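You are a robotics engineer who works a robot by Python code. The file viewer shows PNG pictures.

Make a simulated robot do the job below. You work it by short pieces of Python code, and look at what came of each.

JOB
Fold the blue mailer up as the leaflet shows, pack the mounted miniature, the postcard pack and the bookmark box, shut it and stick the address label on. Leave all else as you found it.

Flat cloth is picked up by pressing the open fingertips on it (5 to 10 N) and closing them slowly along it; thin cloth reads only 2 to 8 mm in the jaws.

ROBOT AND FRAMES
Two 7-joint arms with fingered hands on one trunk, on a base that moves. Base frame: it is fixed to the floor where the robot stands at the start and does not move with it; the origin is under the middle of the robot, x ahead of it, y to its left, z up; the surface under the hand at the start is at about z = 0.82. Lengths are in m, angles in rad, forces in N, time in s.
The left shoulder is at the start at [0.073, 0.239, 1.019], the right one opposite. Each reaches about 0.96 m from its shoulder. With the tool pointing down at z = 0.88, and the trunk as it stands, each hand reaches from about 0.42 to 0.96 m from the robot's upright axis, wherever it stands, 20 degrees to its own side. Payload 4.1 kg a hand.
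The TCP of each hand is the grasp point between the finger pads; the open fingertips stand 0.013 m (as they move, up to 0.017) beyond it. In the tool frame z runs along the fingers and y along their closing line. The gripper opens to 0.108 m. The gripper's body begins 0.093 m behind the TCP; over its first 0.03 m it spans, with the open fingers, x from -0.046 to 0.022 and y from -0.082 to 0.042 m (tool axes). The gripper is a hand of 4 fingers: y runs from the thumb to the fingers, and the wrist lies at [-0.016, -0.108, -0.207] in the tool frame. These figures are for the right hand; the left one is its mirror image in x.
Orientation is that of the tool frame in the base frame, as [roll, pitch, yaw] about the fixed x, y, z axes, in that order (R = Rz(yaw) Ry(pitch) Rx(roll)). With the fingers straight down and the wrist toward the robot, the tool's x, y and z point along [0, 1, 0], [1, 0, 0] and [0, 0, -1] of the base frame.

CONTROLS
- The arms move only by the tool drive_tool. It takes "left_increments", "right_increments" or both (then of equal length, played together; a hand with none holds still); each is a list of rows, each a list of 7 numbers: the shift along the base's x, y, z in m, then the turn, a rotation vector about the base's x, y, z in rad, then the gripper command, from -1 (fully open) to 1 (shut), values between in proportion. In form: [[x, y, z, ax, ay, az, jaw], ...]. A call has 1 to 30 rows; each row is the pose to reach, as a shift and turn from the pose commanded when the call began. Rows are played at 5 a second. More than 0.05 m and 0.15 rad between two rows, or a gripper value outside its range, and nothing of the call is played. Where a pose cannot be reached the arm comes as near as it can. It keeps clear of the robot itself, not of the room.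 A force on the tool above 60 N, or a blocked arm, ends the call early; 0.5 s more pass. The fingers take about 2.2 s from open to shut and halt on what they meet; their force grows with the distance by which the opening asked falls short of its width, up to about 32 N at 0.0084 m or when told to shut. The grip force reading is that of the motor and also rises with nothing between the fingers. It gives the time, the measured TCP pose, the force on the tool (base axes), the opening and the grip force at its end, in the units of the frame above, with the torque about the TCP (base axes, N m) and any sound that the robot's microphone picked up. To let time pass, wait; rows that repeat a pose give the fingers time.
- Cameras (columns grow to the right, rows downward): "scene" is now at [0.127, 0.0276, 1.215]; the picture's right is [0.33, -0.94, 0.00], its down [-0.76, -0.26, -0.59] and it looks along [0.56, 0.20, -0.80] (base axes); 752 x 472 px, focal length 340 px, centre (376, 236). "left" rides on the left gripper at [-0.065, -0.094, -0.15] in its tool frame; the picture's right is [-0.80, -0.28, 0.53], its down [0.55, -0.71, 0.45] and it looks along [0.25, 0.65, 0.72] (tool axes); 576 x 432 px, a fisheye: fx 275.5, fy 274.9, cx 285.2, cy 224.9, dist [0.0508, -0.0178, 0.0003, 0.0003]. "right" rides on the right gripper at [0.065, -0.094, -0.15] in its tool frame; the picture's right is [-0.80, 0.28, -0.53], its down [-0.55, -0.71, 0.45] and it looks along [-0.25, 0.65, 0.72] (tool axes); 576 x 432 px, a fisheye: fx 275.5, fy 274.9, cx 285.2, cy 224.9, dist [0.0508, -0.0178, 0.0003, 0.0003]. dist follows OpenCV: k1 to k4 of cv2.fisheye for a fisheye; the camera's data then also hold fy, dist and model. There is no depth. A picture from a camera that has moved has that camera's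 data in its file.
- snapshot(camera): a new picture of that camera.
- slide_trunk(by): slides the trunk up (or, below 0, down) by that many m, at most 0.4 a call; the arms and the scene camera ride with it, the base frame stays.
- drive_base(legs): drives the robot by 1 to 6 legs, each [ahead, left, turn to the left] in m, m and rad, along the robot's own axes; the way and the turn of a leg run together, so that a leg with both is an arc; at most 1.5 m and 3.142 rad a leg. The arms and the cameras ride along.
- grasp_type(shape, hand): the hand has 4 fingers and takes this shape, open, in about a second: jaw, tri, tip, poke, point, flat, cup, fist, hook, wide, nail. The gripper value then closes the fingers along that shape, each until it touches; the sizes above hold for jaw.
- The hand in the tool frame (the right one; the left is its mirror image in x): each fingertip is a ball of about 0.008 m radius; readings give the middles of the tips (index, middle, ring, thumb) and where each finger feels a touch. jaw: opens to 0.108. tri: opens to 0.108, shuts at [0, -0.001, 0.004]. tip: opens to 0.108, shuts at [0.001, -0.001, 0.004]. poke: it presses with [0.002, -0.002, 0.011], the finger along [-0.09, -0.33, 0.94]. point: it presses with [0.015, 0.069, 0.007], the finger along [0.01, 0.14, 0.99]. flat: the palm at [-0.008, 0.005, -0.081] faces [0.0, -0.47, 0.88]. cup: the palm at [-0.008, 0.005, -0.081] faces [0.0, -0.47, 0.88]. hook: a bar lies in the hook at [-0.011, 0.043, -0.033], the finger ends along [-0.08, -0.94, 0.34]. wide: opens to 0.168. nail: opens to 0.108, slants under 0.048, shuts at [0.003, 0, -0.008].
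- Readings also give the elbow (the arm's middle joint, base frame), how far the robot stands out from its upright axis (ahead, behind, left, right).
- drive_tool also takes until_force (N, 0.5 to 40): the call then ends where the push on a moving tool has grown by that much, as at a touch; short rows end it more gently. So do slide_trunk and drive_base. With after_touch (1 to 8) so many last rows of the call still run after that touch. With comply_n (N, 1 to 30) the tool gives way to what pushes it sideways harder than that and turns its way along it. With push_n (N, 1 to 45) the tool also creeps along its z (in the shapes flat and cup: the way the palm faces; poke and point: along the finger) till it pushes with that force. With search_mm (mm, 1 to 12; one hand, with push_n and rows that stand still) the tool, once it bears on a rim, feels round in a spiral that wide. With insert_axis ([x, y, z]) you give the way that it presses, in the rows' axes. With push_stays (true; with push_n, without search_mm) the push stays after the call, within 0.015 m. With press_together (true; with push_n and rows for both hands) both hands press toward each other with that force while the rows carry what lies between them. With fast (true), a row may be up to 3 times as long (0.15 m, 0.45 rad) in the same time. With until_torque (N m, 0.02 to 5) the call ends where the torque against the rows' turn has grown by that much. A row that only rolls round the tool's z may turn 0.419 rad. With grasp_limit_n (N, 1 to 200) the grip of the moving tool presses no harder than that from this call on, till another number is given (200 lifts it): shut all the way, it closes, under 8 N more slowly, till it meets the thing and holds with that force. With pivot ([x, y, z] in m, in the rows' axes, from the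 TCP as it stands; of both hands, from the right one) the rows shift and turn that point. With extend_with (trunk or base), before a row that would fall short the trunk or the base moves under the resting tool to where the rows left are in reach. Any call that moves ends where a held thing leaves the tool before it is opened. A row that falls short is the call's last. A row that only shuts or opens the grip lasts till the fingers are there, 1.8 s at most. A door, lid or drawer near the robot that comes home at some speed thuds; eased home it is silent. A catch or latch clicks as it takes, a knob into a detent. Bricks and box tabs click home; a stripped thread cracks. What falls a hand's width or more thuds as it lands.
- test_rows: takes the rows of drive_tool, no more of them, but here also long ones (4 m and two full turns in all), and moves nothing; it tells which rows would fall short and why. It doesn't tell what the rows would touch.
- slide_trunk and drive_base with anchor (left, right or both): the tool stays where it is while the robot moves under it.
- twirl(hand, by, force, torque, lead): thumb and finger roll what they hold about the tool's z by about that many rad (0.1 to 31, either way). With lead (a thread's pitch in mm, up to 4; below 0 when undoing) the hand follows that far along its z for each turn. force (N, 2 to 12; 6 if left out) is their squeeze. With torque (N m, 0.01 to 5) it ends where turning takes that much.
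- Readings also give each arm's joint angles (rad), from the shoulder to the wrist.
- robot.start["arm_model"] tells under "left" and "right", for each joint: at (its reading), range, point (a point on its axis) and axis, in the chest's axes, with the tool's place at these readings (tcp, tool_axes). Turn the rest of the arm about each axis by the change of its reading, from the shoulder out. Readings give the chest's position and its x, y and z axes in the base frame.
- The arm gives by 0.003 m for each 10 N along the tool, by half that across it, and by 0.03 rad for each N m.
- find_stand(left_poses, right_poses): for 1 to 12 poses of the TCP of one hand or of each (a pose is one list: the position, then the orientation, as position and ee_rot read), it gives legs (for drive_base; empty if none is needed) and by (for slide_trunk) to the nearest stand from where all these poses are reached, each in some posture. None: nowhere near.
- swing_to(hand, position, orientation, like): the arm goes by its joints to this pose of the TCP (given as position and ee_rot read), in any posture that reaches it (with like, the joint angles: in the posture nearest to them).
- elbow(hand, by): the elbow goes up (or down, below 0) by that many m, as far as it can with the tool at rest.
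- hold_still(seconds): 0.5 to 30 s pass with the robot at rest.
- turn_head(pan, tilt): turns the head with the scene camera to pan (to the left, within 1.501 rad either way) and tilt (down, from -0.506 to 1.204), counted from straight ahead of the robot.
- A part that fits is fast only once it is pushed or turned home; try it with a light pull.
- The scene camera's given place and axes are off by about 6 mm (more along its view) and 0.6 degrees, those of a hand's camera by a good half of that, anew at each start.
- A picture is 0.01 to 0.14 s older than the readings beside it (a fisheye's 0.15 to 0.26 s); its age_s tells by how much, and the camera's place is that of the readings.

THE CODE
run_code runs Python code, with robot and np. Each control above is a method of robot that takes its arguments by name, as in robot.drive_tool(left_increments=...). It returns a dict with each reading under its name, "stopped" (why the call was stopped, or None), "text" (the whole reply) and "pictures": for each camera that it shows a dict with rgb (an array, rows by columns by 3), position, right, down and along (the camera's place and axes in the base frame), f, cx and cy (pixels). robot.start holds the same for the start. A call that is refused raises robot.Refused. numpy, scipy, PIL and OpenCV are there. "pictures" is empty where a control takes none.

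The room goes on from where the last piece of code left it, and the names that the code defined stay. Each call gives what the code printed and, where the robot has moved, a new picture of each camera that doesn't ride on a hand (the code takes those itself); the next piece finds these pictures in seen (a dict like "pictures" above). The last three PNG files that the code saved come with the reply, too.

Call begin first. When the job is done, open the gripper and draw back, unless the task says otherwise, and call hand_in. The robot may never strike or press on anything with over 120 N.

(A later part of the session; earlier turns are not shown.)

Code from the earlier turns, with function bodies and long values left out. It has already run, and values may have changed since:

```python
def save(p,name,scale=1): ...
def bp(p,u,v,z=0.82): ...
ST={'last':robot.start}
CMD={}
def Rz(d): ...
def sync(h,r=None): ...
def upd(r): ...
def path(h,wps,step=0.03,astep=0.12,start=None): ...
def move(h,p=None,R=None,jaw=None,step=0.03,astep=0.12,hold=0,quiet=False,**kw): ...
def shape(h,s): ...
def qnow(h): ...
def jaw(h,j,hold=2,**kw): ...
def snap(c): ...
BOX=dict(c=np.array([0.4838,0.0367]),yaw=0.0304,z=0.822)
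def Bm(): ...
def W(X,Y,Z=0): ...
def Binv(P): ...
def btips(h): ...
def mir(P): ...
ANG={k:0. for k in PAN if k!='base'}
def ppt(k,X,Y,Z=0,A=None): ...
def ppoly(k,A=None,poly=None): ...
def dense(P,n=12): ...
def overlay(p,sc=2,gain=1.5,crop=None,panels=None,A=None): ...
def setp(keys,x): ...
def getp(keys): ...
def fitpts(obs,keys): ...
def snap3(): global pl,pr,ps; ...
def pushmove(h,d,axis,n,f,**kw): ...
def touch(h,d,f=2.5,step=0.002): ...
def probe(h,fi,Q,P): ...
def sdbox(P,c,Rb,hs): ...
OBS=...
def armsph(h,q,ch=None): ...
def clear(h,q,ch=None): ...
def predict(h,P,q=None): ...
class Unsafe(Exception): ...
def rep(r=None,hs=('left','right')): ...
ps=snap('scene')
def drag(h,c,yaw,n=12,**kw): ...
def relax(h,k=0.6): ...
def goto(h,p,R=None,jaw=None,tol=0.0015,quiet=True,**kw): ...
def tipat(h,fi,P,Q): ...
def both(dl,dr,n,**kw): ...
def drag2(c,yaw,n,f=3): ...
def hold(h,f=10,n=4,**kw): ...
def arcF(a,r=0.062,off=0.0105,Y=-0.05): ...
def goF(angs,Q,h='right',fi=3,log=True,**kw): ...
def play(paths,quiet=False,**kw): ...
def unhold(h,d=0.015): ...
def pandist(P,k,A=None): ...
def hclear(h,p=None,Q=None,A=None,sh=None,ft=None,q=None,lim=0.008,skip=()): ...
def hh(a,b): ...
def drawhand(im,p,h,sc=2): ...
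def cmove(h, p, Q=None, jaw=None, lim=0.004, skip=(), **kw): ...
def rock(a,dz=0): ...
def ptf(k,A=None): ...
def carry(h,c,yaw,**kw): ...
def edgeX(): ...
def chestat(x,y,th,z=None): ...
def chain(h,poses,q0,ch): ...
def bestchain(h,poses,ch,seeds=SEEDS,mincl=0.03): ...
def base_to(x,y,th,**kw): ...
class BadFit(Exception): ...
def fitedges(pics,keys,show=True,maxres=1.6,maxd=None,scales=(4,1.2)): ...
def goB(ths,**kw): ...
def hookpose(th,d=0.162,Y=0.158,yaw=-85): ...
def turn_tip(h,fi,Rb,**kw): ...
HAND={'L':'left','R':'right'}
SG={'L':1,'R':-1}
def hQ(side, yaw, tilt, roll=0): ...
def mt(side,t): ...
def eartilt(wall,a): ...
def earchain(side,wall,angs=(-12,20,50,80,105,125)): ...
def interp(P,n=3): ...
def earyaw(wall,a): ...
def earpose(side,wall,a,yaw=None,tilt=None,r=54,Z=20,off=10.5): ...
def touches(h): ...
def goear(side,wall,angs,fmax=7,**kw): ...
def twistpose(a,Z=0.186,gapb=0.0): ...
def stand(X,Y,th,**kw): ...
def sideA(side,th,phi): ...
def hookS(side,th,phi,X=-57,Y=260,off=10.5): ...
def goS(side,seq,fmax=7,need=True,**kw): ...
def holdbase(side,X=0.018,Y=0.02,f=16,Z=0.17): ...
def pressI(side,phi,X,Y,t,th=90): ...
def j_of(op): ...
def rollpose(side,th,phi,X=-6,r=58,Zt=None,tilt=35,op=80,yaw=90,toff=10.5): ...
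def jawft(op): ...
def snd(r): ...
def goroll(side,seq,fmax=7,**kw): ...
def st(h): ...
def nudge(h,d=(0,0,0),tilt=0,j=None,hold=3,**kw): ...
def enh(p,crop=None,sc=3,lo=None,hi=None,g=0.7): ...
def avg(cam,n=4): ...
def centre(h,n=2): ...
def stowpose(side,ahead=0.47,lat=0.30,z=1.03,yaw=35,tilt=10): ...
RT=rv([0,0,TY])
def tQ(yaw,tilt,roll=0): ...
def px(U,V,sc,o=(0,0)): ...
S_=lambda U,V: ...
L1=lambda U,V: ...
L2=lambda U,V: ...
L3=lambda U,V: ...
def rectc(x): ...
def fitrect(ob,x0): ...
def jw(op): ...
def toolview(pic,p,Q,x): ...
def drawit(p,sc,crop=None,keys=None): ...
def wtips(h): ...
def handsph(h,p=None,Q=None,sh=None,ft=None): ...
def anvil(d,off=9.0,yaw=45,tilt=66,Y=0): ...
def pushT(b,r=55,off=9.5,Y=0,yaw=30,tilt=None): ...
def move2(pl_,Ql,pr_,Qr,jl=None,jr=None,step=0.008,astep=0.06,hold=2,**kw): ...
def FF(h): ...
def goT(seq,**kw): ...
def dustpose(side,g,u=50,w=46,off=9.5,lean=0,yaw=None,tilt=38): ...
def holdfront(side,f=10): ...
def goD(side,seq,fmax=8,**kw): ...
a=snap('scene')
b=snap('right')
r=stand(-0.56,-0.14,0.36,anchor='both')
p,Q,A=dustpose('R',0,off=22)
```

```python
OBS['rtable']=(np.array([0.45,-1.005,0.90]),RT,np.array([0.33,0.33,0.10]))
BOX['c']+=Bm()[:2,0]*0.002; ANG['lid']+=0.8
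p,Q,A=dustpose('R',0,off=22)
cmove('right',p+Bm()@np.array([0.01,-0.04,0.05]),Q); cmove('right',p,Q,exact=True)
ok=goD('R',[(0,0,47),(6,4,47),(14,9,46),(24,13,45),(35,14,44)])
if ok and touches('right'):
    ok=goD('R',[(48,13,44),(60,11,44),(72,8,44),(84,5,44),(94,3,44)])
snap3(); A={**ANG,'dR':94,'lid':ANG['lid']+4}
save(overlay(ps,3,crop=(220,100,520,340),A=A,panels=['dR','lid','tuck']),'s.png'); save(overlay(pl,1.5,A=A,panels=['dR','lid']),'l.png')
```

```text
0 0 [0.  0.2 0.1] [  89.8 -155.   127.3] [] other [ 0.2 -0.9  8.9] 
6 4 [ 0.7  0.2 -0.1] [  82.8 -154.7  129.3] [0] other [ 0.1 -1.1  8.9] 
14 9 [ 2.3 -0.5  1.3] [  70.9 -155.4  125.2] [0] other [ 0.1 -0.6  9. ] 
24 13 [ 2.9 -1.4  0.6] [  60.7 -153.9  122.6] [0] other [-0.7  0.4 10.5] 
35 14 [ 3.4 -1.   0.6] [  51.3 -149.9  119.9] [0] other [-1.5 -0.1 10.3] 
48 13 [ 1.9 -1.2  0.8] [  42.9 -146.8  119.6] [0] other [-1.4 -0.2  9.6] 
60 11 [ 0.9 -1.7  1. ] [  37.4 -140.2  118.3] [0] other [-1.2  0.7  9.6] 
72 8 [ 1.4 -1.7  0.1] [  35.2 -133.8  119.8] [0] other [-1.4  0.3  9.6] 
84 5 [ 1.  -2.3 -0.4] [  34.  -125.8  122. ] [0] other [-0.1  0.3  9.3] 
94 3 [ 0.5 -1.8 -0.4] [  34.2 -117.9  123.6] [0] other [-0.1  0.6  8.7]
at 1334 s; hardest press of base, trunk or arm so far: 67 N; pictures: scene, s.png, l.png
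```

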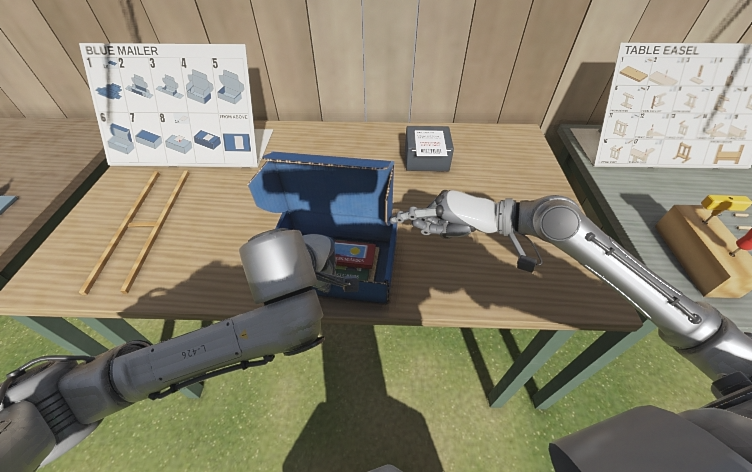

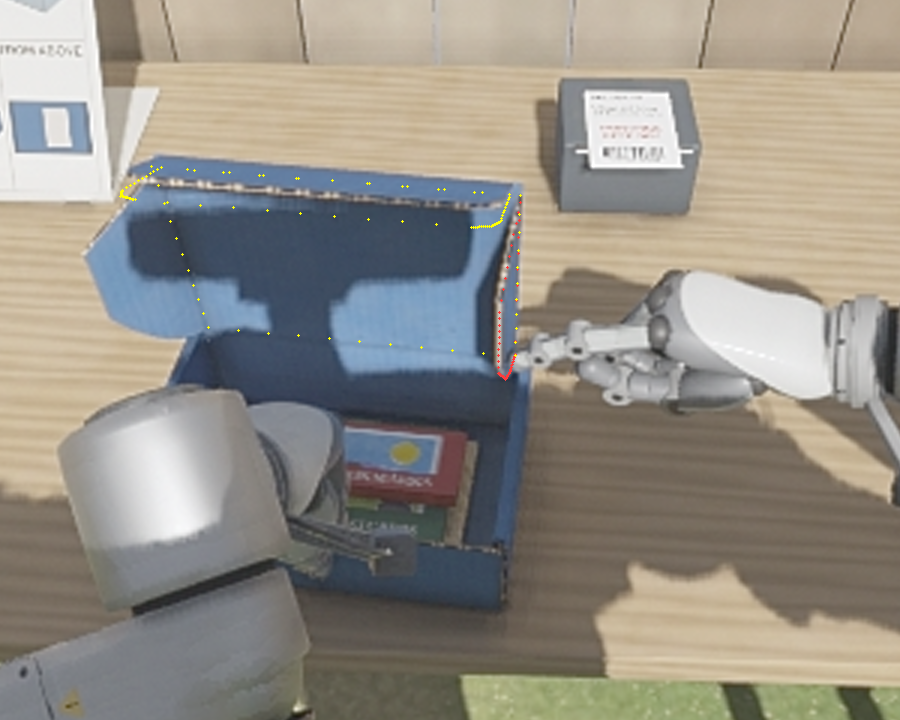

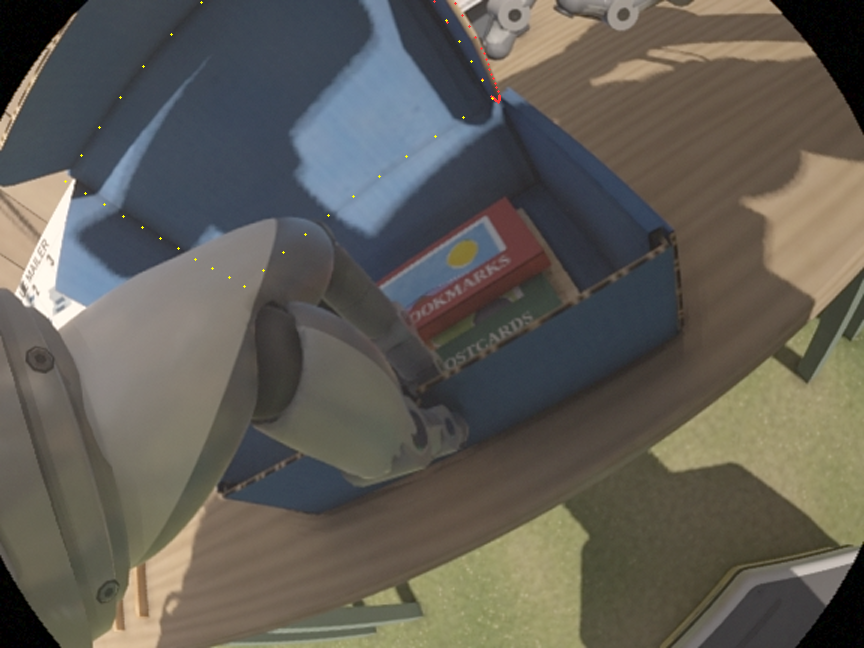

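```python
goD('R',[(78,2,44),(62,1,44),(45,1,44)])
ANG.update(dR=60)
p,Q=CMD['right']; cmove('right',p+Bm()@np.array([-0.01,-0.07,0.06]),hQ('R',85,30)); cmove('right',W(0.05,-0.31,0.2),hQ('R',65,20))
sync('left'); move('left',CMD['left'][0]+[0,0,0.002],hold=2,quiet=True); st('left')
carry('left',(0.295,0.025),np.radians(-5.5),step=0.008,astep=0.03,quiet=True); st('left')
jaw('left',j_of(34),hold=4); sync('left'); move('left',CMD['left'][0]+[0,0,0.085],quiet=True)
cmove('left',W(-0.08,0.13,0.17),hQ('L',15,5)); cmove('left',W(0.03,0.31,0.2),hQ('L',60,20),hold=2)
shape('left','point'); sync('left')
stand(-0.58,-0.06,0.15,anchor='both'); r=stand(-0.58,0,0,anchor='both'); upd(robot.turn_head(pan=0,tilt=0.85))
snap3(); fitedges([ps,pl,pr],['x','y','yaw','lid','dL','dR','tuck'],scales=(6,3,1.0)); print(qnow('left'),qnow('right'))
save(overlay(ps,3,crop=(230,40,530,320)),'s.png'); save(overlay(pl,3,crop=(200,0,560,330)),'l.png'); save(overlay(pr,3,crop=(16,0,376,330)),'r.png')
```

```text
78 2 [ 0.2 -1.1 -0.1] [  37.2 -130.5  127.3] [0] other [ 0.7  0.5 10.5] 
62 1 [ 0.2 -0.7 -0.3] [  44.3 -139.1  125.7] [0] other [ 0.5  0.4 10.9] 
45 1 [ 0.2 -0.2 -0.3] [  55.1 -146.5  125.1] [] other [ 0.2 -0.   9.8] 
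F [1.1 1.3 4.4] T [ 0.   -0.06  0.08] gap 0.0018 gf 24.0 mid [-69.6   7.2  45.7] th [-84.1  -6.8  45.9] [0, 1, 2, 3] [] 
F [-3.   1.   6.8] T [ 0.07  0.03 -0.11] gap 0.0018 gf 24.2 mid [-71.3   6.   44.9] th [-86.4  -6.9  43.9] [0, 1, 2, 3] [] 
base [-0.2864, 0.0209, 0.052] None
base [-0.2867, 0.0787, -0.093] None
{'x': 290.8, 'y': 20.2, 'yaw': -10.1, 'lid': 7.3, 'dL': 62.0, 'dR': 60.7, 'tuck': 61.2} med res 0.98
[ 0.461  1.162 -0.201  1.939  1.782 -1.037 -0.503] [ 0.384  1.229 -0.173  2.023  1.791 -0.965 -0.468]
at 1361 s; hardest press of base, trunk or arm so far: 67 N; pictures: scene, s.png, l.png, r.png
```

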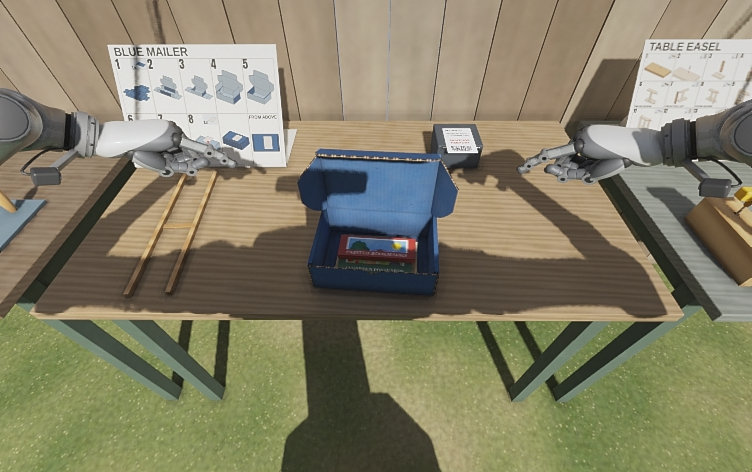

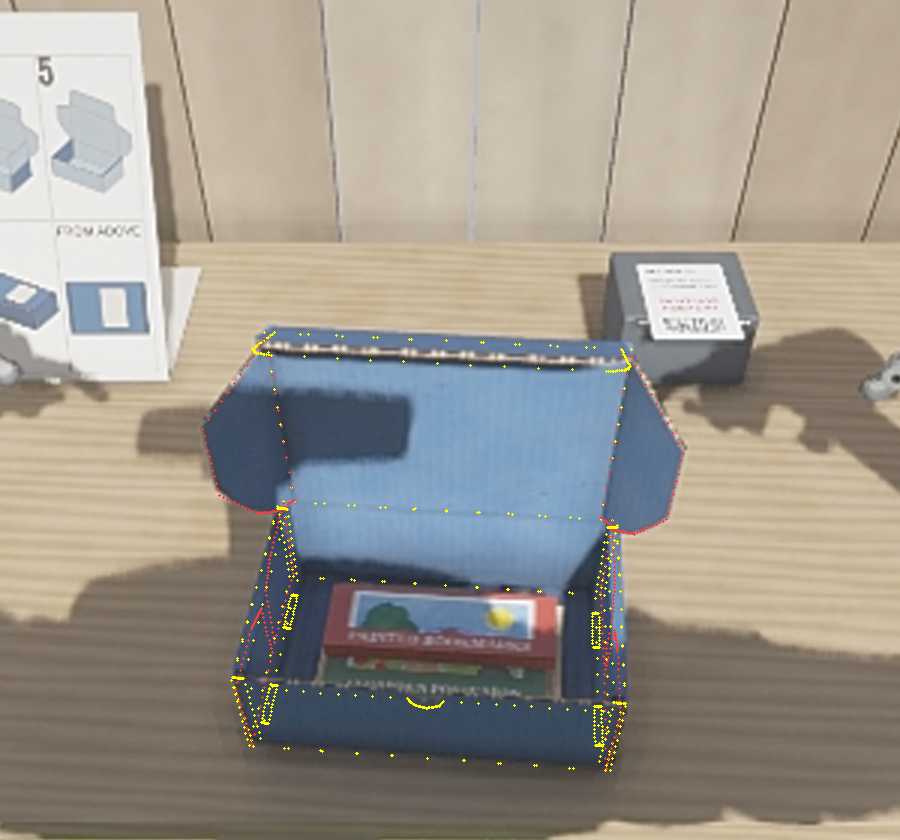

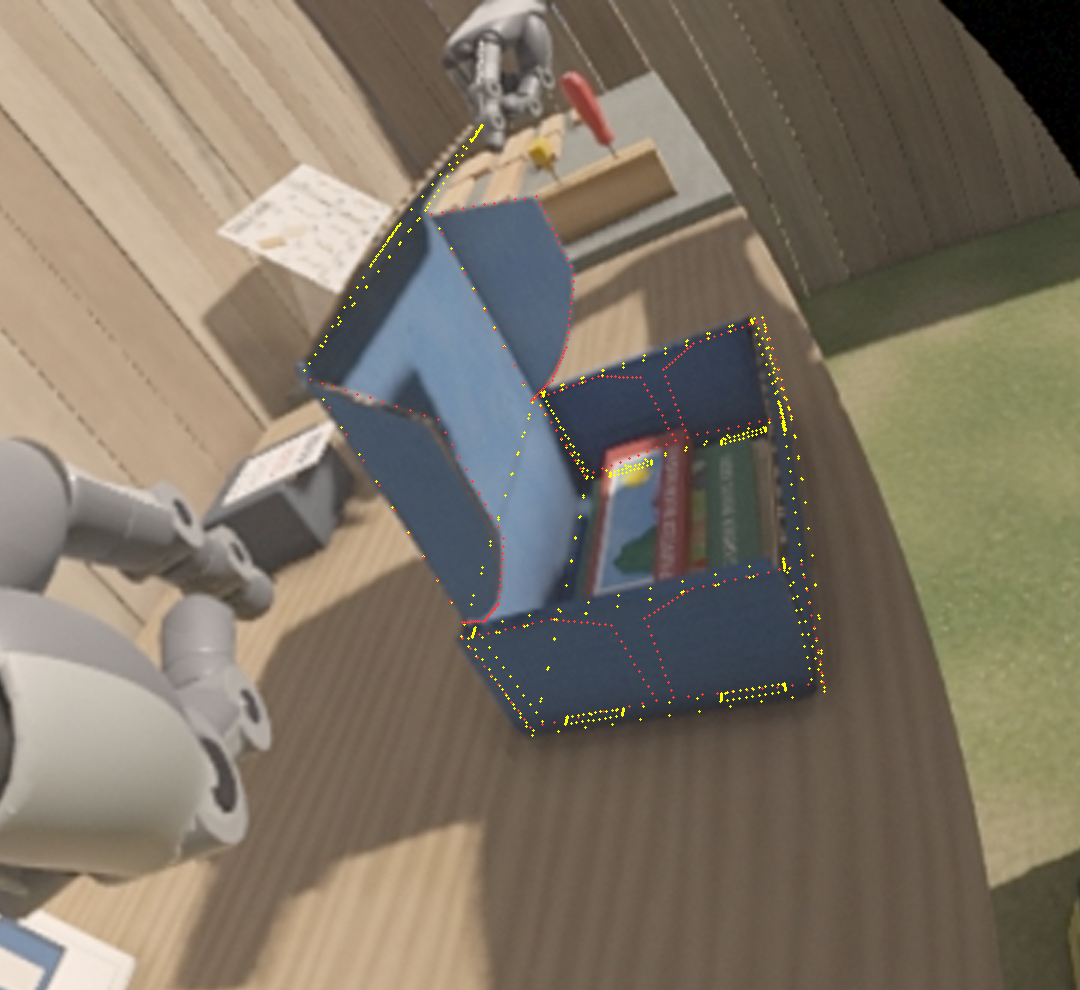

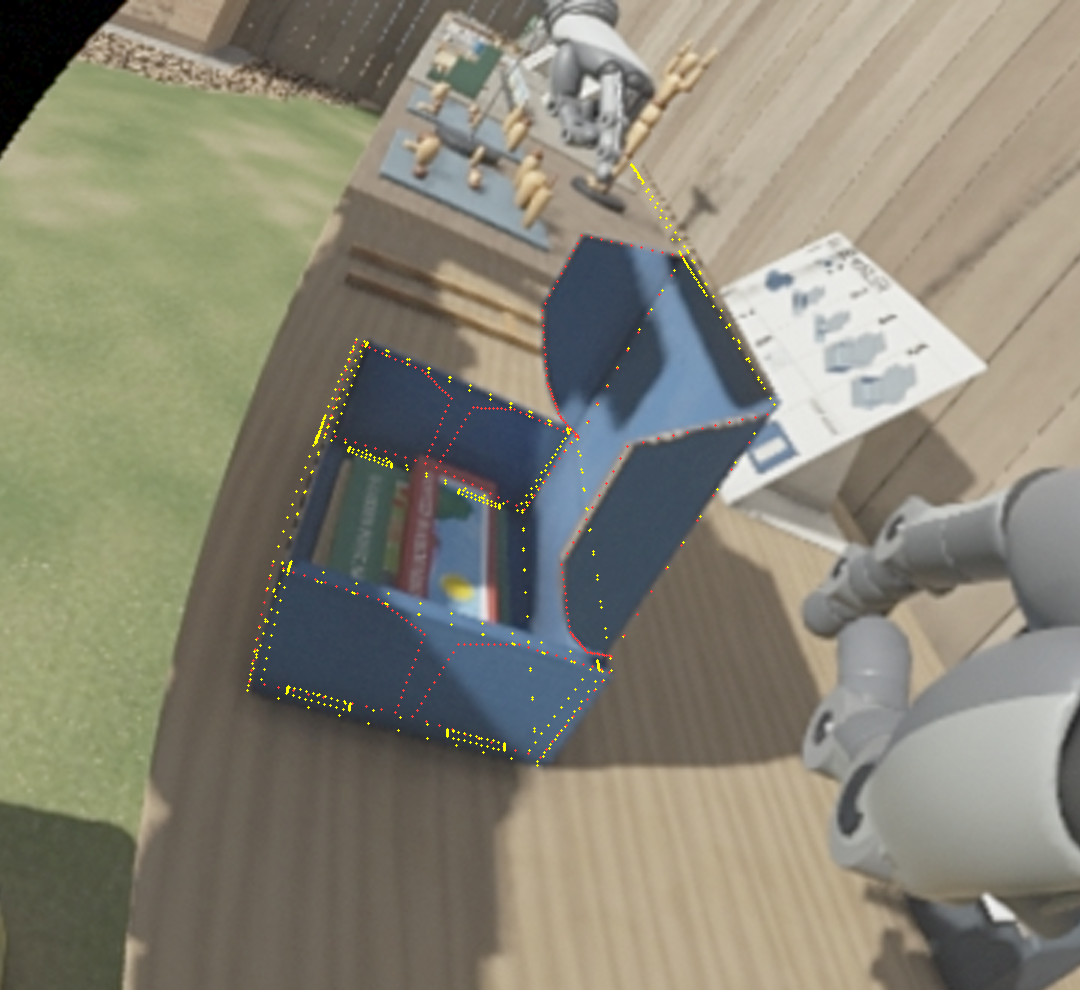

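```python
ANG['F']=89.5
fitedges([ps,pl,pr],['x','y','yaw','lid'],scales=(2,1.0))
for h in ('left','right'): shape(h,'tip'); sync(h)
move2(None,None,None,None,j_of(42),j_of(42),hold=4)
TF=np.array(ST['last']['right_fingertips']); print(TF,ST['last']['left_fingertips'],ST['last']['right_finger_gap'])
TF=(TF+np.array(ST['last']['left_fingertips'])*[-1,1,1])/2
def align(a,za,b,zb):
    def fr(y,z):
        y=y/np.linalg.norm(y); z=z-y*(z@y); z/=np.linalg.norm(z); return np.c_[np.cross(y,z),y,z]
    return fr(b,zb)@fr(a,za).T
def corner(side,lid,g=96,out=0,gap=0,ui=128,ut=112,w=38,B=None,zd=None):
    s=SG[side]; m=np.array([1 if side=='R' else -1,1,1]); A={**ANG,'lid':lid,'d'+side:g,'B':B or ANG['B']}
    Pt=ppt('d'+side,152.5+ut,s*(110+w),-10.5,A); L=np.linalg.norm(TF[0]-TF[3])
    P0=ppt('lid',152.5+ui,0,-9.5-gap,A); e=Bm()[:,1]*s; d=Pt-P0; Yi=d@e-np.sqrt(max(L*L-(d@d-(d@e)**2),0)); Pi=P0+e*Yi
    t=np.radians(np.interp(lid,[5,60],[5,35])); zd=Bm()@np.array([np.sin(t),-s*0.45,-np.cos(t)]) if zd is None else zd
    Q=align((TF[0]-TF[3])*m,np.array([0,0,1.]),Pi-Pt,zd)
    return Pt+e*out/1000-Q@(TF[3]*m),Q,A,Yi
for side in 'LR':
    h=HAND[side]; P=[]
    for lid in (7,20,35,50,60):
        p,Q,A,Yi=corner(side,lid); P.append((p,Q,None)); print(side,lid,round(Yi*1000),np.round(Binv(p)*1000),(Bm().T@Q[:,2]).round(2),hclear(h,p,Q,A,lim=0.008))
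    p,Q,A,Yi=corner(side,ANG['lid'],out=40,gap=4); print('start',hclear(h,p,Q,lim=0.008))
    o=predict(h,path(h,P)); print(max(e for q,e in o),o[-1][0].round(2),min(clear(h,q) for q,e in o))
```

```text
{'x': 290.7, 'y': 20.2, 'yaw': -10.1, 'lid': 7.2} med res 0.93
[[ 0.0001  0.0284  0.0033]
 [-0.0096 -0.0035 -0.0514]
 [-0.0273 -0.0076 -0.0595]
 [-0.002  -0.0294  0.0029]] [[0.0, 0.0292, 0.0048], [0.0091, -0.0046, -0.0518], [0.0265, -0.0082, -0.06], [0.0022, -0.0285, 0.003]] 0.0408
L 7 89 [ 60. 103. 199.] [ 0.13 -0.43 -0.9 ] {'lid': (-1, 'idx2'), 'tuck': (-1, 'idx2'), 'dL': (0, 'th3')}
L 20 89 [ 33. 104. 191.] [ 0.29 -0.47 -0.83] {'lid': (-1, 'idx2'), 'tuck': (-1, 'idx2'), 'dL': (0, 'th3')}
L 35 89 [  6. 104. 174.] [ 0.46 -0.51 -0.73] {'lid': (0, 'idx2'), 'tuck': (0, 'idx2'), 'dL': (0, 'th3')}
L 50 89 [-17. 104. 151.] [ 0.58 -0.56 -0.59] {'lid': (0, 'idx3'), 'tuck': (1, 'idx2'), 'dL': (0, 'th3')}
L 60 89 [-28. 104. 133.] [ 0.64 -0.6  -0.49] {'lid': (0, 'idx3'), 'tuck': (1, 'idx2'), 'dL': (0, 'th3')}
start {}
8.805296136252723e-05 [ 0.17  0.84 -0.67  2.16  0.64  0.05 -0.01] (np.float64(0.08320980259970495), 'table', 2)
R 7 89 [  60. -103.  199.] [ 0.13  0.43 -0.9 ] {'lid': (-2, 'idx2'), 'tuck': (-2, 'idx2'), 'dR': (0, 'th3')}
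R 20 89 [  33. -104.  191.] [ 0.29  0.47 -0.83] {'lid': (-1, 'idx2'), 'tuck': (-1, 'idx2'), 'dR': (0, 'th3')}
R 35 89 [   6. -104.  174.] [ 0.46  0.51 -0.73] {'lid': (-1, 'idx2'), 'tuck': (-1, 'idx2'), 'dR': (0, 'th3')}
R 50 89 [ -17. -104.  151.] [ 0.58  0.56 -0.59] {'lid': (0, 'idx3'), 'tuck': (0, 'idx2'), 'dR': (0, 'th3')}
R 60 89 [ -28. -104.  133.] [ 0.64  0.6  -0.49] {'lid': (0, 'idx3'), 'tuck': (1, 'idx2'), 'dR': (0, 'th3')}
start {}
3.096536139520033e-05 [ 0.01  0.63 -0.58  2.19  0.08 -0.09  0.33] (np.float64(0.09913324725509637), 'table', 2)
at 1366 s; hardest press of base, trunk or arm so far: 67 N; pictures: scene
```

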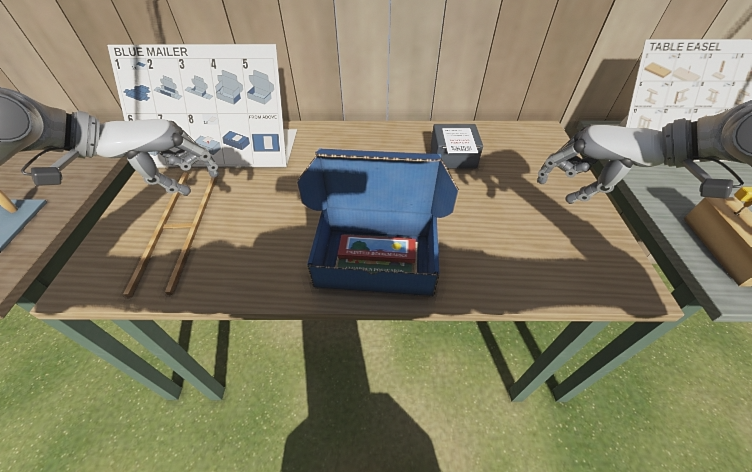

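```python
def cor(side,lid,**kw):
    s=SG[side]; t=np.radians(np.interp(lid,[5,60],[-2,8]))
    return corner(side,lid,ui=np.interp(lid,[7,25,60],[132,128,100]),ut=np.interp(lid,[7,60],[112,116]),zd=Bm()@np.array([np.sin(t),-s*0.5,-np.cos(t)]),**kw)
for side in 'LR':
    h=HAND[side]; P=[]
    for lid in (7,20,35,50,60):
        p,Q,A,Yi=cor(side,lid); P.append((p,Q,None)); print(side,lid,round(Yi*1000),np.round(Binv(p)*1000),(Bm().T@Q[:,2]).round(2),hclear(h,p,Q,A,lim=0.006))
    o=predict(h,path(h,P)); print(max(e for q,e in o),o[-1][0].round(2),min(clear(h,q) for q,e in o))
l0=ANG['lid']
for side in 'LR':
    h=HAND[side]; p,Q,A,_=cor(side,l0,out=100,gap=5); cmove(h,p+[0,0,0.01],Q)
    p,Q,A,_=cor(side,l0,out=36,gap=5); cmove(h,p,Q,exact=True,lim=0.002)
def goC(seq,fmax=8):
    for lid,kw in seq:
        a=cor('L',lid,**kw); b=cor('R',lid,**kw); r=move2(a[0],a[1],b[0],b[1],step=0.006,astep=0.05)
        print(lid,kw,'L',FF('left'),btips('left')[3],touches('left'),'R',FF('right'),btips('right')[3],touches('right'),r['stopped'] or '',snd(r))
        if max(np.linalg.norm(FF('left')),np.linalg.norm(FF('right')))>fmax: return False
    return True
goC([(l0,dict(out=18,gap=5)),(l0,dict(out=8,gap=4)),(l0,dict(out=0,gap=2))])
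snap3(); A={**ANG,'dL':92,'dR':92}
save(overlay(ps,4,crop=(270,110,480,310),A=A,panels=['dL','dR','TL','TR']),'s.png'); save(enh(pl,None,1.5,hi=200),'l.png'); save(enh(pr,None,1.5,hi=200),'r.png')
```

```text
L 7 92 [ 60. 105. 201.] [ 0.14 -0.54 -0.83] {'lid': (-1, 'idx2'), 'tuck': (-1, 'idx2'), 'dL': (0, 'th3')}
L 20 89 [ 33. 104. 192.] [ 0.2  -0.58 -0.79] {'lid': (0, 'idx3'), 'tuck': (1, 'idx2'), 'dL': (0, 'th3')}
L 35 85 [  8. 102. 172.] [ 0.19 -0.57 -0.8 ] {'lid': (0, 'idx3'), 'dL': (0, 'th3')}
L 50 86 [-10. 102. 146.] [ 0.22 -0.55 -0.81] {'lid': (0, 'idx3'), 'dL': (0, 'th3')}
L 60 89 [-17. 104. 128.] [ 0.27 -0.55 -0.79] {'lid': (0, 'idx3'), 'dL': (0, 'th3')}
1.2113660506540239e-05 [ 0.29  0.76 -0.5   2.23  0.84 -0.67  0.34] (np.float64(0.1492591632556045), 'table', 1)
R 7 92 [  60. -105.  201.] [ 0.14  0.54 -0.83] {'lid': (-2, 'idx2'), 'tuck': (-1, 'idx2'), 'dR': (0, 'th3')}
R 20 89 [  33. -104.  192.] [ 0.2   0.58 -0.79] {'lid': (0, 'idx3'), 'tuck': (1, 'idx2'), 'dR': (0, 'th3')}
R 35 85 [   8. -102.  172.] [ 0.19  0.57 -0.8 ] {'lid': (0, 'idx3'), 'dR': (0, 'th3')}
R 50 86 [ -10. -102.  146.] [ 0.22  0.55 -0.81] {'lid': (0, 'idx3'), 'dR': (0, 'th3')}
R 60 89 [ -17. -104.  128.] [ 0.27  0.55 -0.79] {'lid': (0, 'idx3'), 'dR': (0, 'th3')}
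2.401871328840834e-05 [ 0.21  0.69 -0.53  2.32  0.47 -0.76  0.59] (np.float64(0.14651528881619624), 'table', 1)
7.2249733621760965 {'out': 18, 'gap': 5} L [ 0.1  0.5 -0.1] [ 38.6 136.3 186.9] [3] R [-0.1 -0.3  0.2] [  35.5 -135.2  185.9] [3]  []
7.2249733621760965 {'out': 8, 'gap': 4} L [ 0.   1.  -0.4] [ 37.5 126.8 187.6] [3] R [ 0.2 -1.2  0.1] [  34.9 -126.7  185.5] [3]  []
7.2249733621760965 {'out': 0, 'gap': 2} L [-0.2  1.5  0.6] [ 35.  116.  185.4] [3] R [-0.3 -1.3  0.1] [  34.9 -119.4  184.5] [3]  []
at 1381 s; hardest press of base, trunk or arm so far: 67 N; pictures: scene, s.png, l.png, r.png
```

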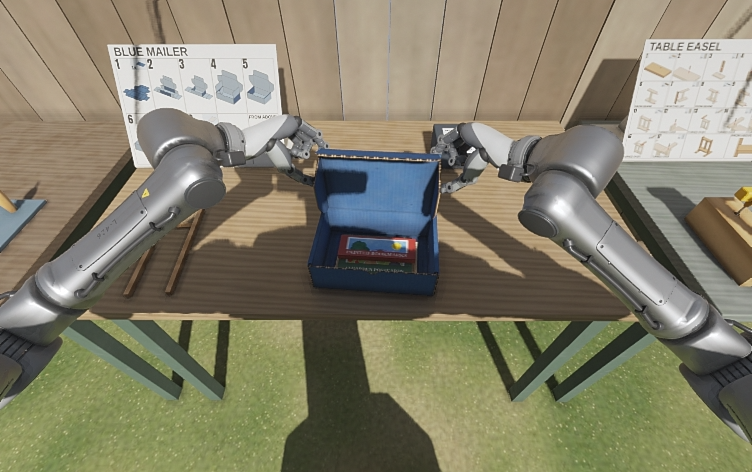

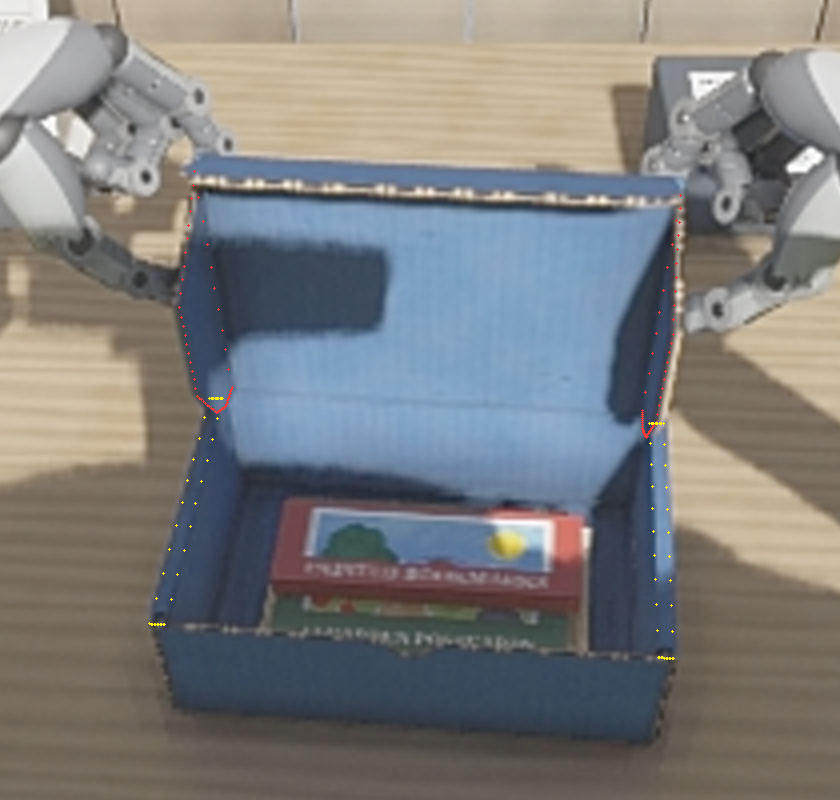

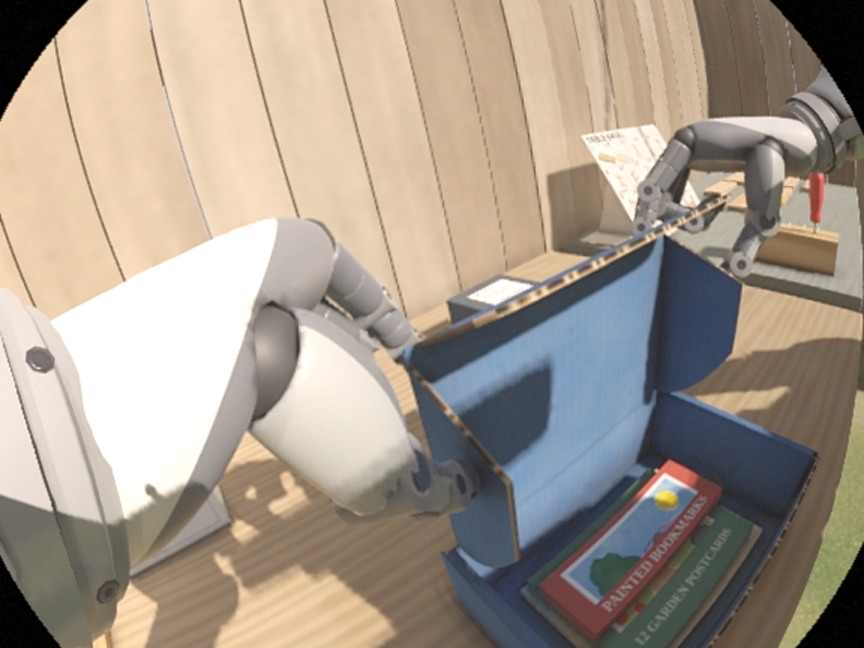

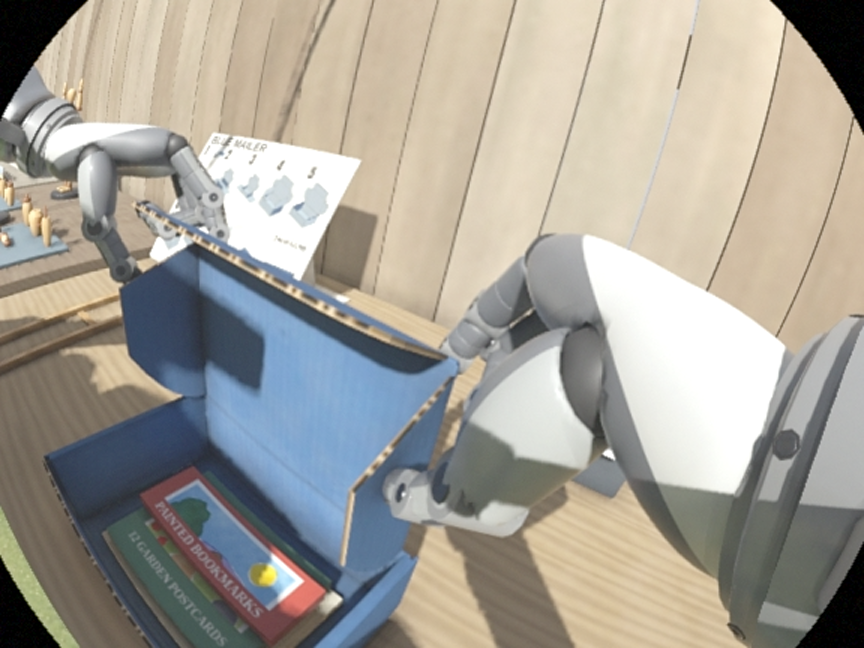

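```python
def goC(seq,fmax=7,oL=-0.5,oR=-2.5,**kw):
    for lid in seq:
        a=cor('L',lid,out=oL,**kw); b=cor('R',lid,out=oR,**kw); r=move2(a[0],a[1],b[0],b[1],step=0.006,astep=0.05)
        print(lid,'L',FF('left'),btips('left')[3],touches('left'),'R',FF('right'),btips('right')[3],touches('right'),r['stopped'] or '',snd(r))
        if max(np.linalg.norm(FF('left')),np.linalg.norm(FF('right')))>fmax: return False
    return True
goC([8,14,20,26,32,38])
snap3(); A={**ANG,'dL':92,'dR':92,'lid':32,'B':90}
save(overlay(ps,4,crop=(270,110,480,310),A=A,panels=['lid','tuck','F']),'s.png'); save(enh(pl,None,1.5,hi=200),'l.png'); save(enh(pr,None,1.5,hi=200),'r.png')
```

```text
8 L [ 0.1  1.4 -1. ] [ 33.6 117.4 186.2] [0, 3] R [-0.1 -2.4  0.3] [  34.2 -114.9  184.3] [0, 3]  []
14 L [0.1 1.9 0.1] [ 24.4 117.4 181.5] [0, 3] R [ 0.5 -1.7  0.3] [  23.5 -114.3  179. ] [0, 3]  []
20 L [0.1 1.6 0.2] [ 12.8 116.6 175.6] [3] R [ 0.6 -1.9  1.4] [  14.4 -115.   174. ] [0, 3]  []
26 L [0.5 1.7 0.6] [  2.7 117.2 166.5] [0, 3] R [ 0.3 -1.6  0.5] [   4.  -116.5  166.9] [0, 3]  []
32 L [0.6 1.2 1.6] [ -6.  117.5 158. ] [0, 3] R [ 0.6 -1.5  0. ] [  -4.6 -115.7  158.3] [0, 3]  []
38 L [-0.1  1.5  1.7] [-15.4 118.4 148.2] [0, 3] R [ 0.7 -2.   1.1] [ -14.8 -115.   149.4] [0, 3]  []
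at 1389 s; hardest press of base, trunk or arm so far: 67 N; pictures: scene, s.png, l.png, r.png
```

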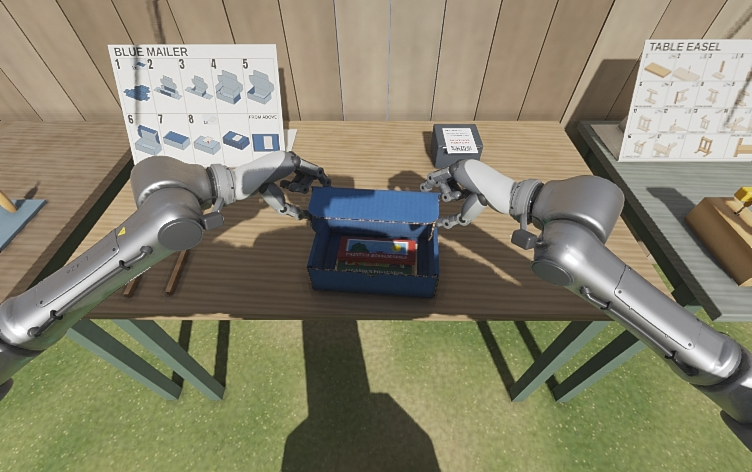

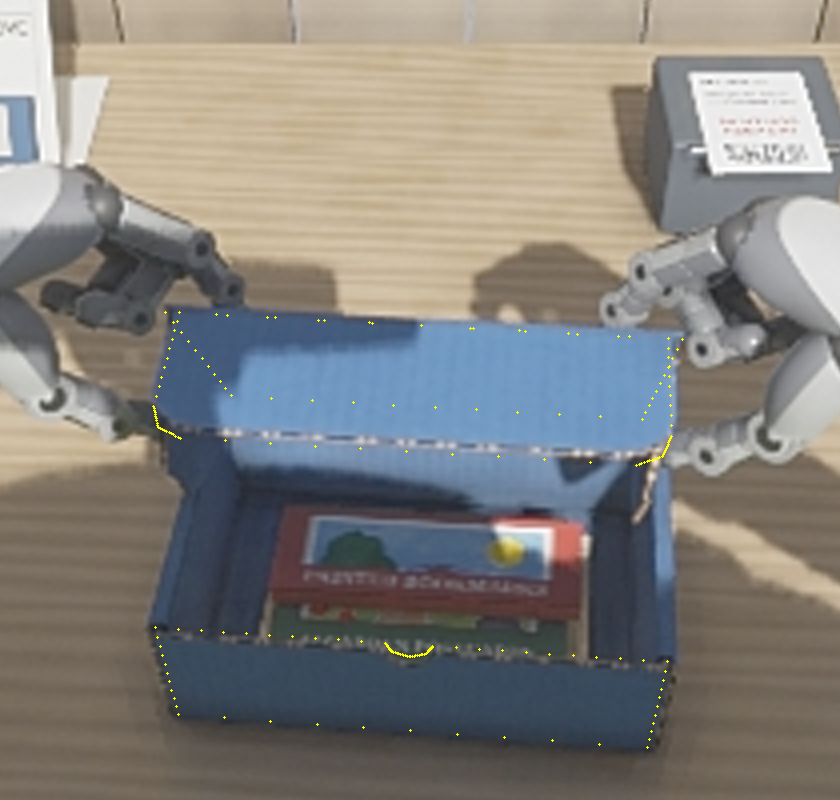

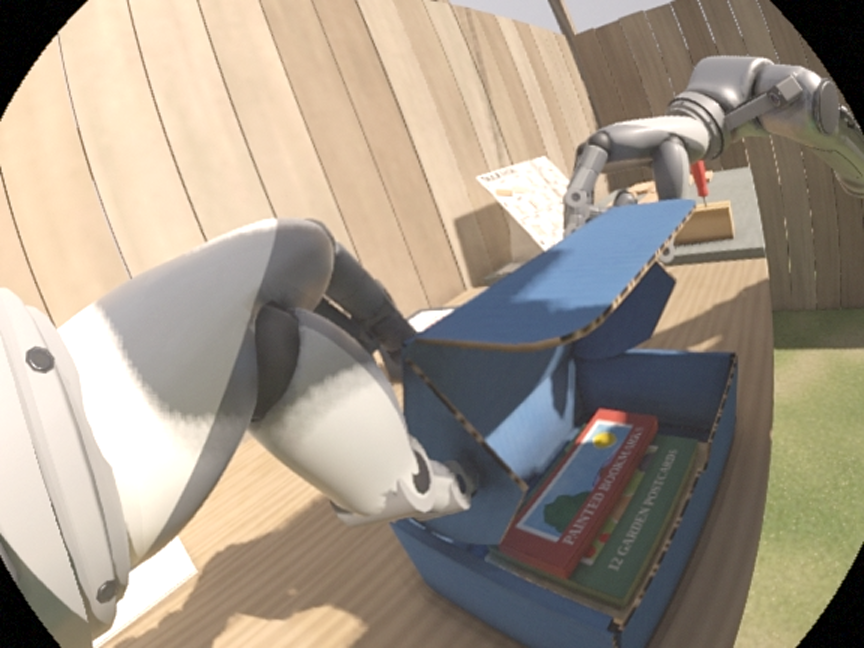

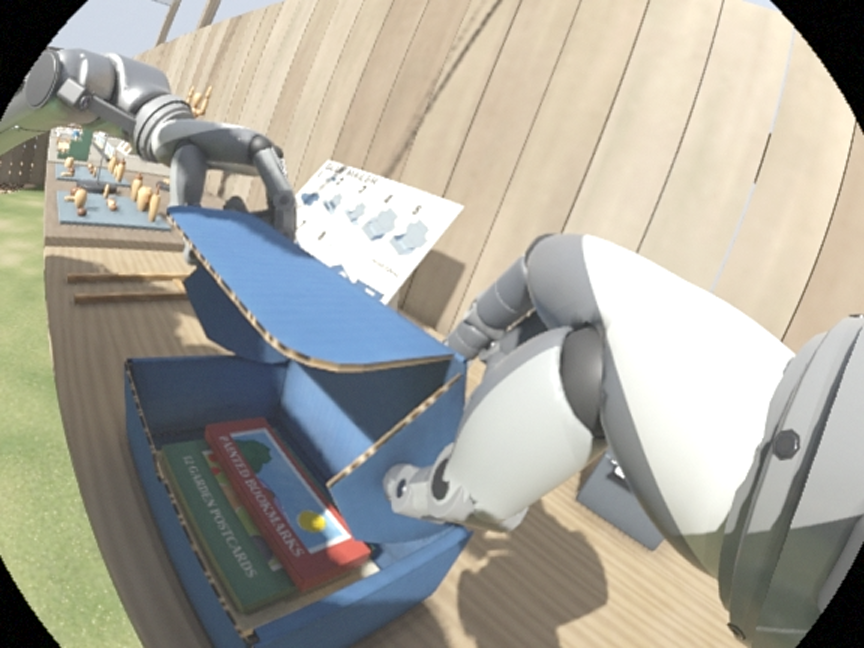

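```python
goC([44,50,56,62],oR=-1.5)
snap3(); A0=dict(ANG); ANG.update(dL=92,dR=92,lid=56,B=90,tuck=61)
try: fitedges([ps,pl,pr],['x','y','yaw','lid','tuck'],scales=(4,1.2))
except BadFit: print('bad')
save(overlay(ps,4,crop=(270,110,480,310),panels=['lid','tuck','F']),'s.png'); save(overlay(pl,1.5,panels=['lid','tuck','F','dL','SL']),'l.png'); save(overlay(pr,1.5,panels=['lid','tuck','F','dR','SR']),'r.png')
```

```text
44 L [0.3 1.5 0. ] [-23.9 117.1 139.2] [0, 3] R [ 1.6 -1.2  1.7] [ -22.9 -115.8  139.2] [0, 3]  []
50 L [0.2 1.4 0.8] [-28.1 115.2 127.6] [0, 3] R [ 0.2 -1.6  1.5] [ -28.3 -115.8  129.5] [0, 3]  []
56 L [0.2 0.8 1.4] [-33.7 115.4 117.3] [0, 3] R [-0.1 -0.6  1.5] [ -32.1 -116.4  118.9] [0, 3]  []
62 L [0.3 2.  2.5] [-34.6 113.8 108.6] [0, 3] R [-0.2 -1.2  0.4] [ -36.8 -116.7  103.8] [3]  []
{'x': 285.2, 'y': 20.5, 'yaw': -9.3, 'lid': 54.8, 'tuck': 61.2} med res 1.32
at 1394 s; hardest press of base, trunk or arm so far: 67 N; pictures: scene, s.png, l.png, r.png
```

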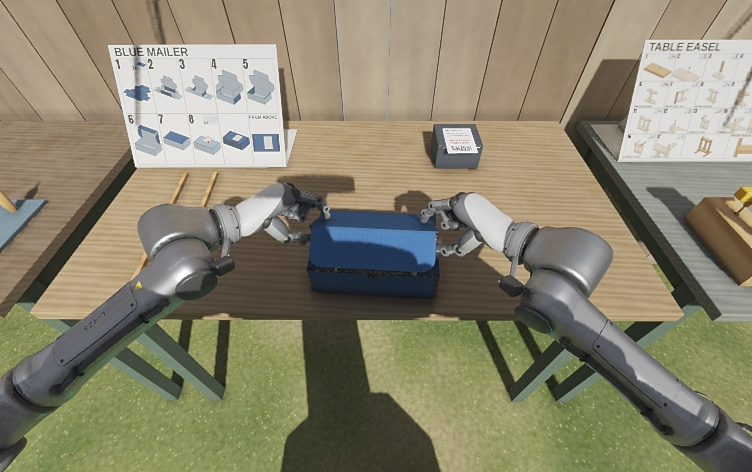

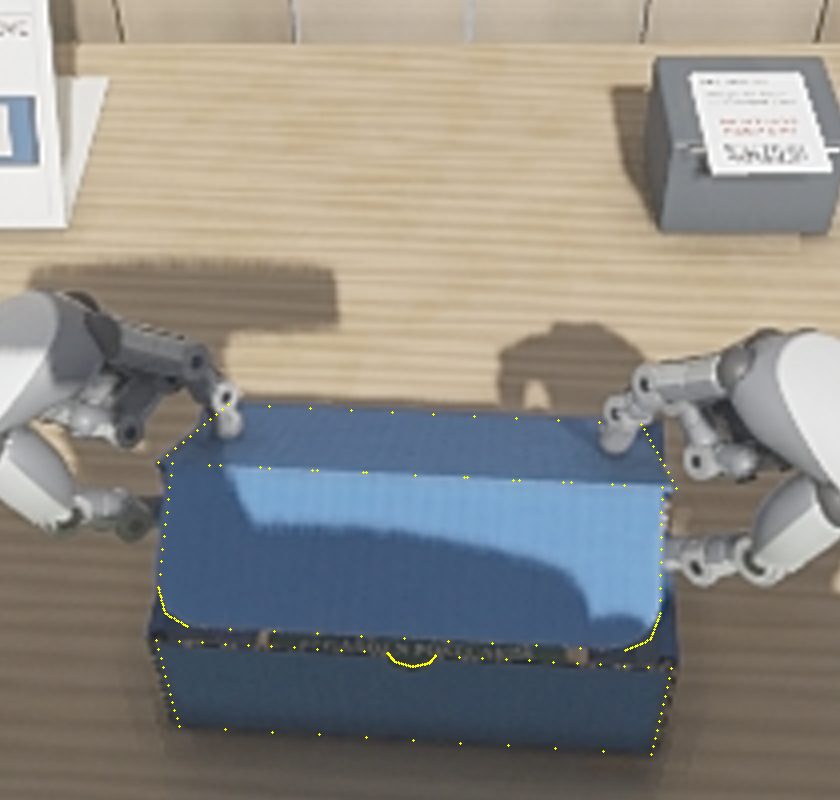

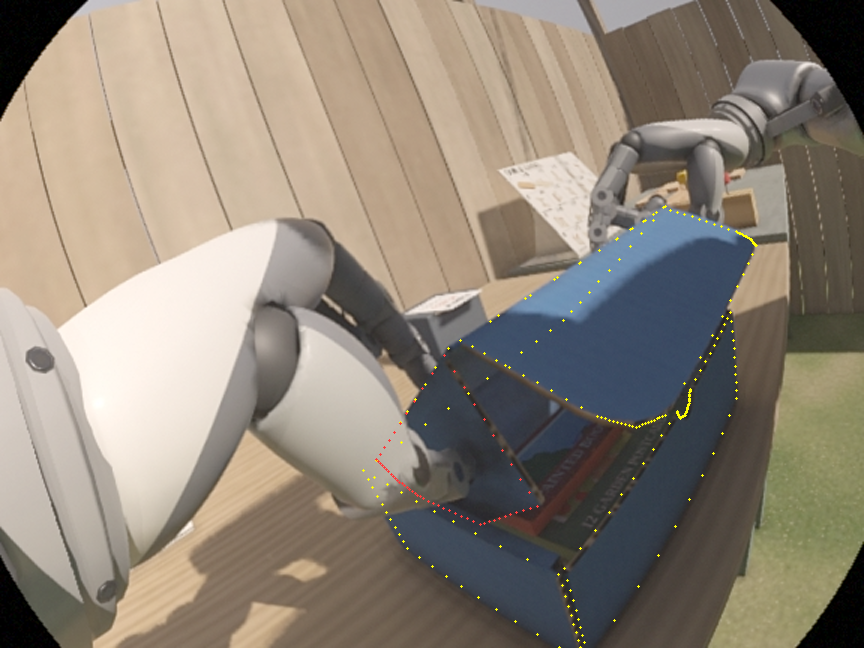

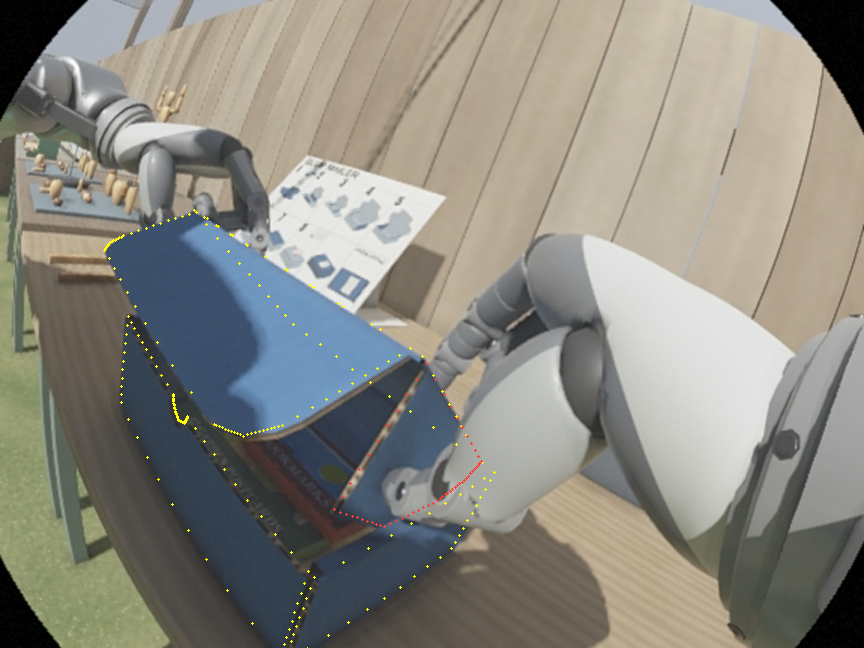

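```python
def lidhold(lid,u=100,Y=-84,off=8.5,yaw=68,tilt=24,side='R'):
    A={**ANG,'lid':lid}; Q=hQ(side,yaw,tilt); m=np.array([1 if side=='R' else -1,1,1]); return ppt('lid',152.5+u,Y,-off,A)-Q@(TF[0]*m),Q,A
print(btips('right')[0],(Binv(ppt('lid',252.5,-84,-8.5))*1000).round(1))
p,Q,A=lidhold(55); print(hclear('right',p,Q,A))
r=move('right',p,Q,step=0.006,astep=0.05,hold=2,quiet=True); print(FF('right'),btips('right')[[0,3]],touches('right'))
p,Q=CMD['left']
move('left',p+Bm()@np.array([0,0.012,0.012]),step=0.005,hold=1,quiet=True); print(FF('right'),btips('right')[0],touches('right'))
move('left',p+Bm()@np.array([0,0.07,0.04]),quiet=True,hold=1); print(FF('right'),btips('right')[0],touches('right'))
cmove('left',W(-0.05,0.25,0.2),hQ('L',45,20))
stand(-0.67,0,0,anchor='right'); print(FF('right'),btips('right')[0],touches('right'),qnow('left'),qnow('right'))
shape('left','point'); sync('left')
cmove('left',W(-0.05,0.25,0.17),hQ('L',45,20),hold=2)
snap3()
try: fitedges([ps,pl],['x','y','yaw','lid','tuck'],scales=(4,1.2))
except BadFit: print('bad')
save(overlay(ps,4,crop=(270,110,480,310),panels=['lid','tuck','F']),'s.png'); save(overlay(pl,3,crop=(200,40,560,330),panels=['lid','tuck','F','dL','SL','B']),'l.png'); save(overlay(pr,1.5,panels=['lid','tuck','F','dR','SR']),'r.png')
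```

```text
[  7.6 -88.1 137.7] [  0.2 -84.  141.1]
{'lid': (0, 'idx3')}
R box [ -12.1 -109.6  131.4] F [0.6, 0.0, 1.1] T [0.01, -0.02, -0.03] gap 0.0412 gf 0.0 err [0. 0. 0.]
STOPPED stopped in row 12 (left hand): the held thing left the tool; the commanded pose is now the measured one
   left_touch: [-, -, -, [-0.003, -0.0265, 0.0081]] | right_touch: [[0.0029, 0.024, 0.0081], -, -, -]
[0.6 0.1 1.1] [[  -0.1  -85.3  140.2]
 [ -22.  -132.   115.5]] [0]
[ 0.5 -0.5  0.9] [  0.2 -85.2 139.8] [0]
[ 1.3 -0.1  1.1] [  0.1 -84.9 140.2] [0]
base [-0.3711, 0.1284, -0.168] None
[0.6 1.4 1.1] [  0.7 -84.8 138.6] [0] [ 0.33   1.358 -0.365  2.379  1.25  -0.693  0.187] [ 0.806  0.981 -0.855  1.916  1.518 -0.564 -0.274]
{'x': 285.0, 'y': 21.2, 'yaw': -9.6, 'lid': 55.3, 'tuck': 56.4} med res 0.7
at 1408 s; hardest press of base, trunk or arm so far: 67 N; pictures: scene, s.png, l.png, r.png
```

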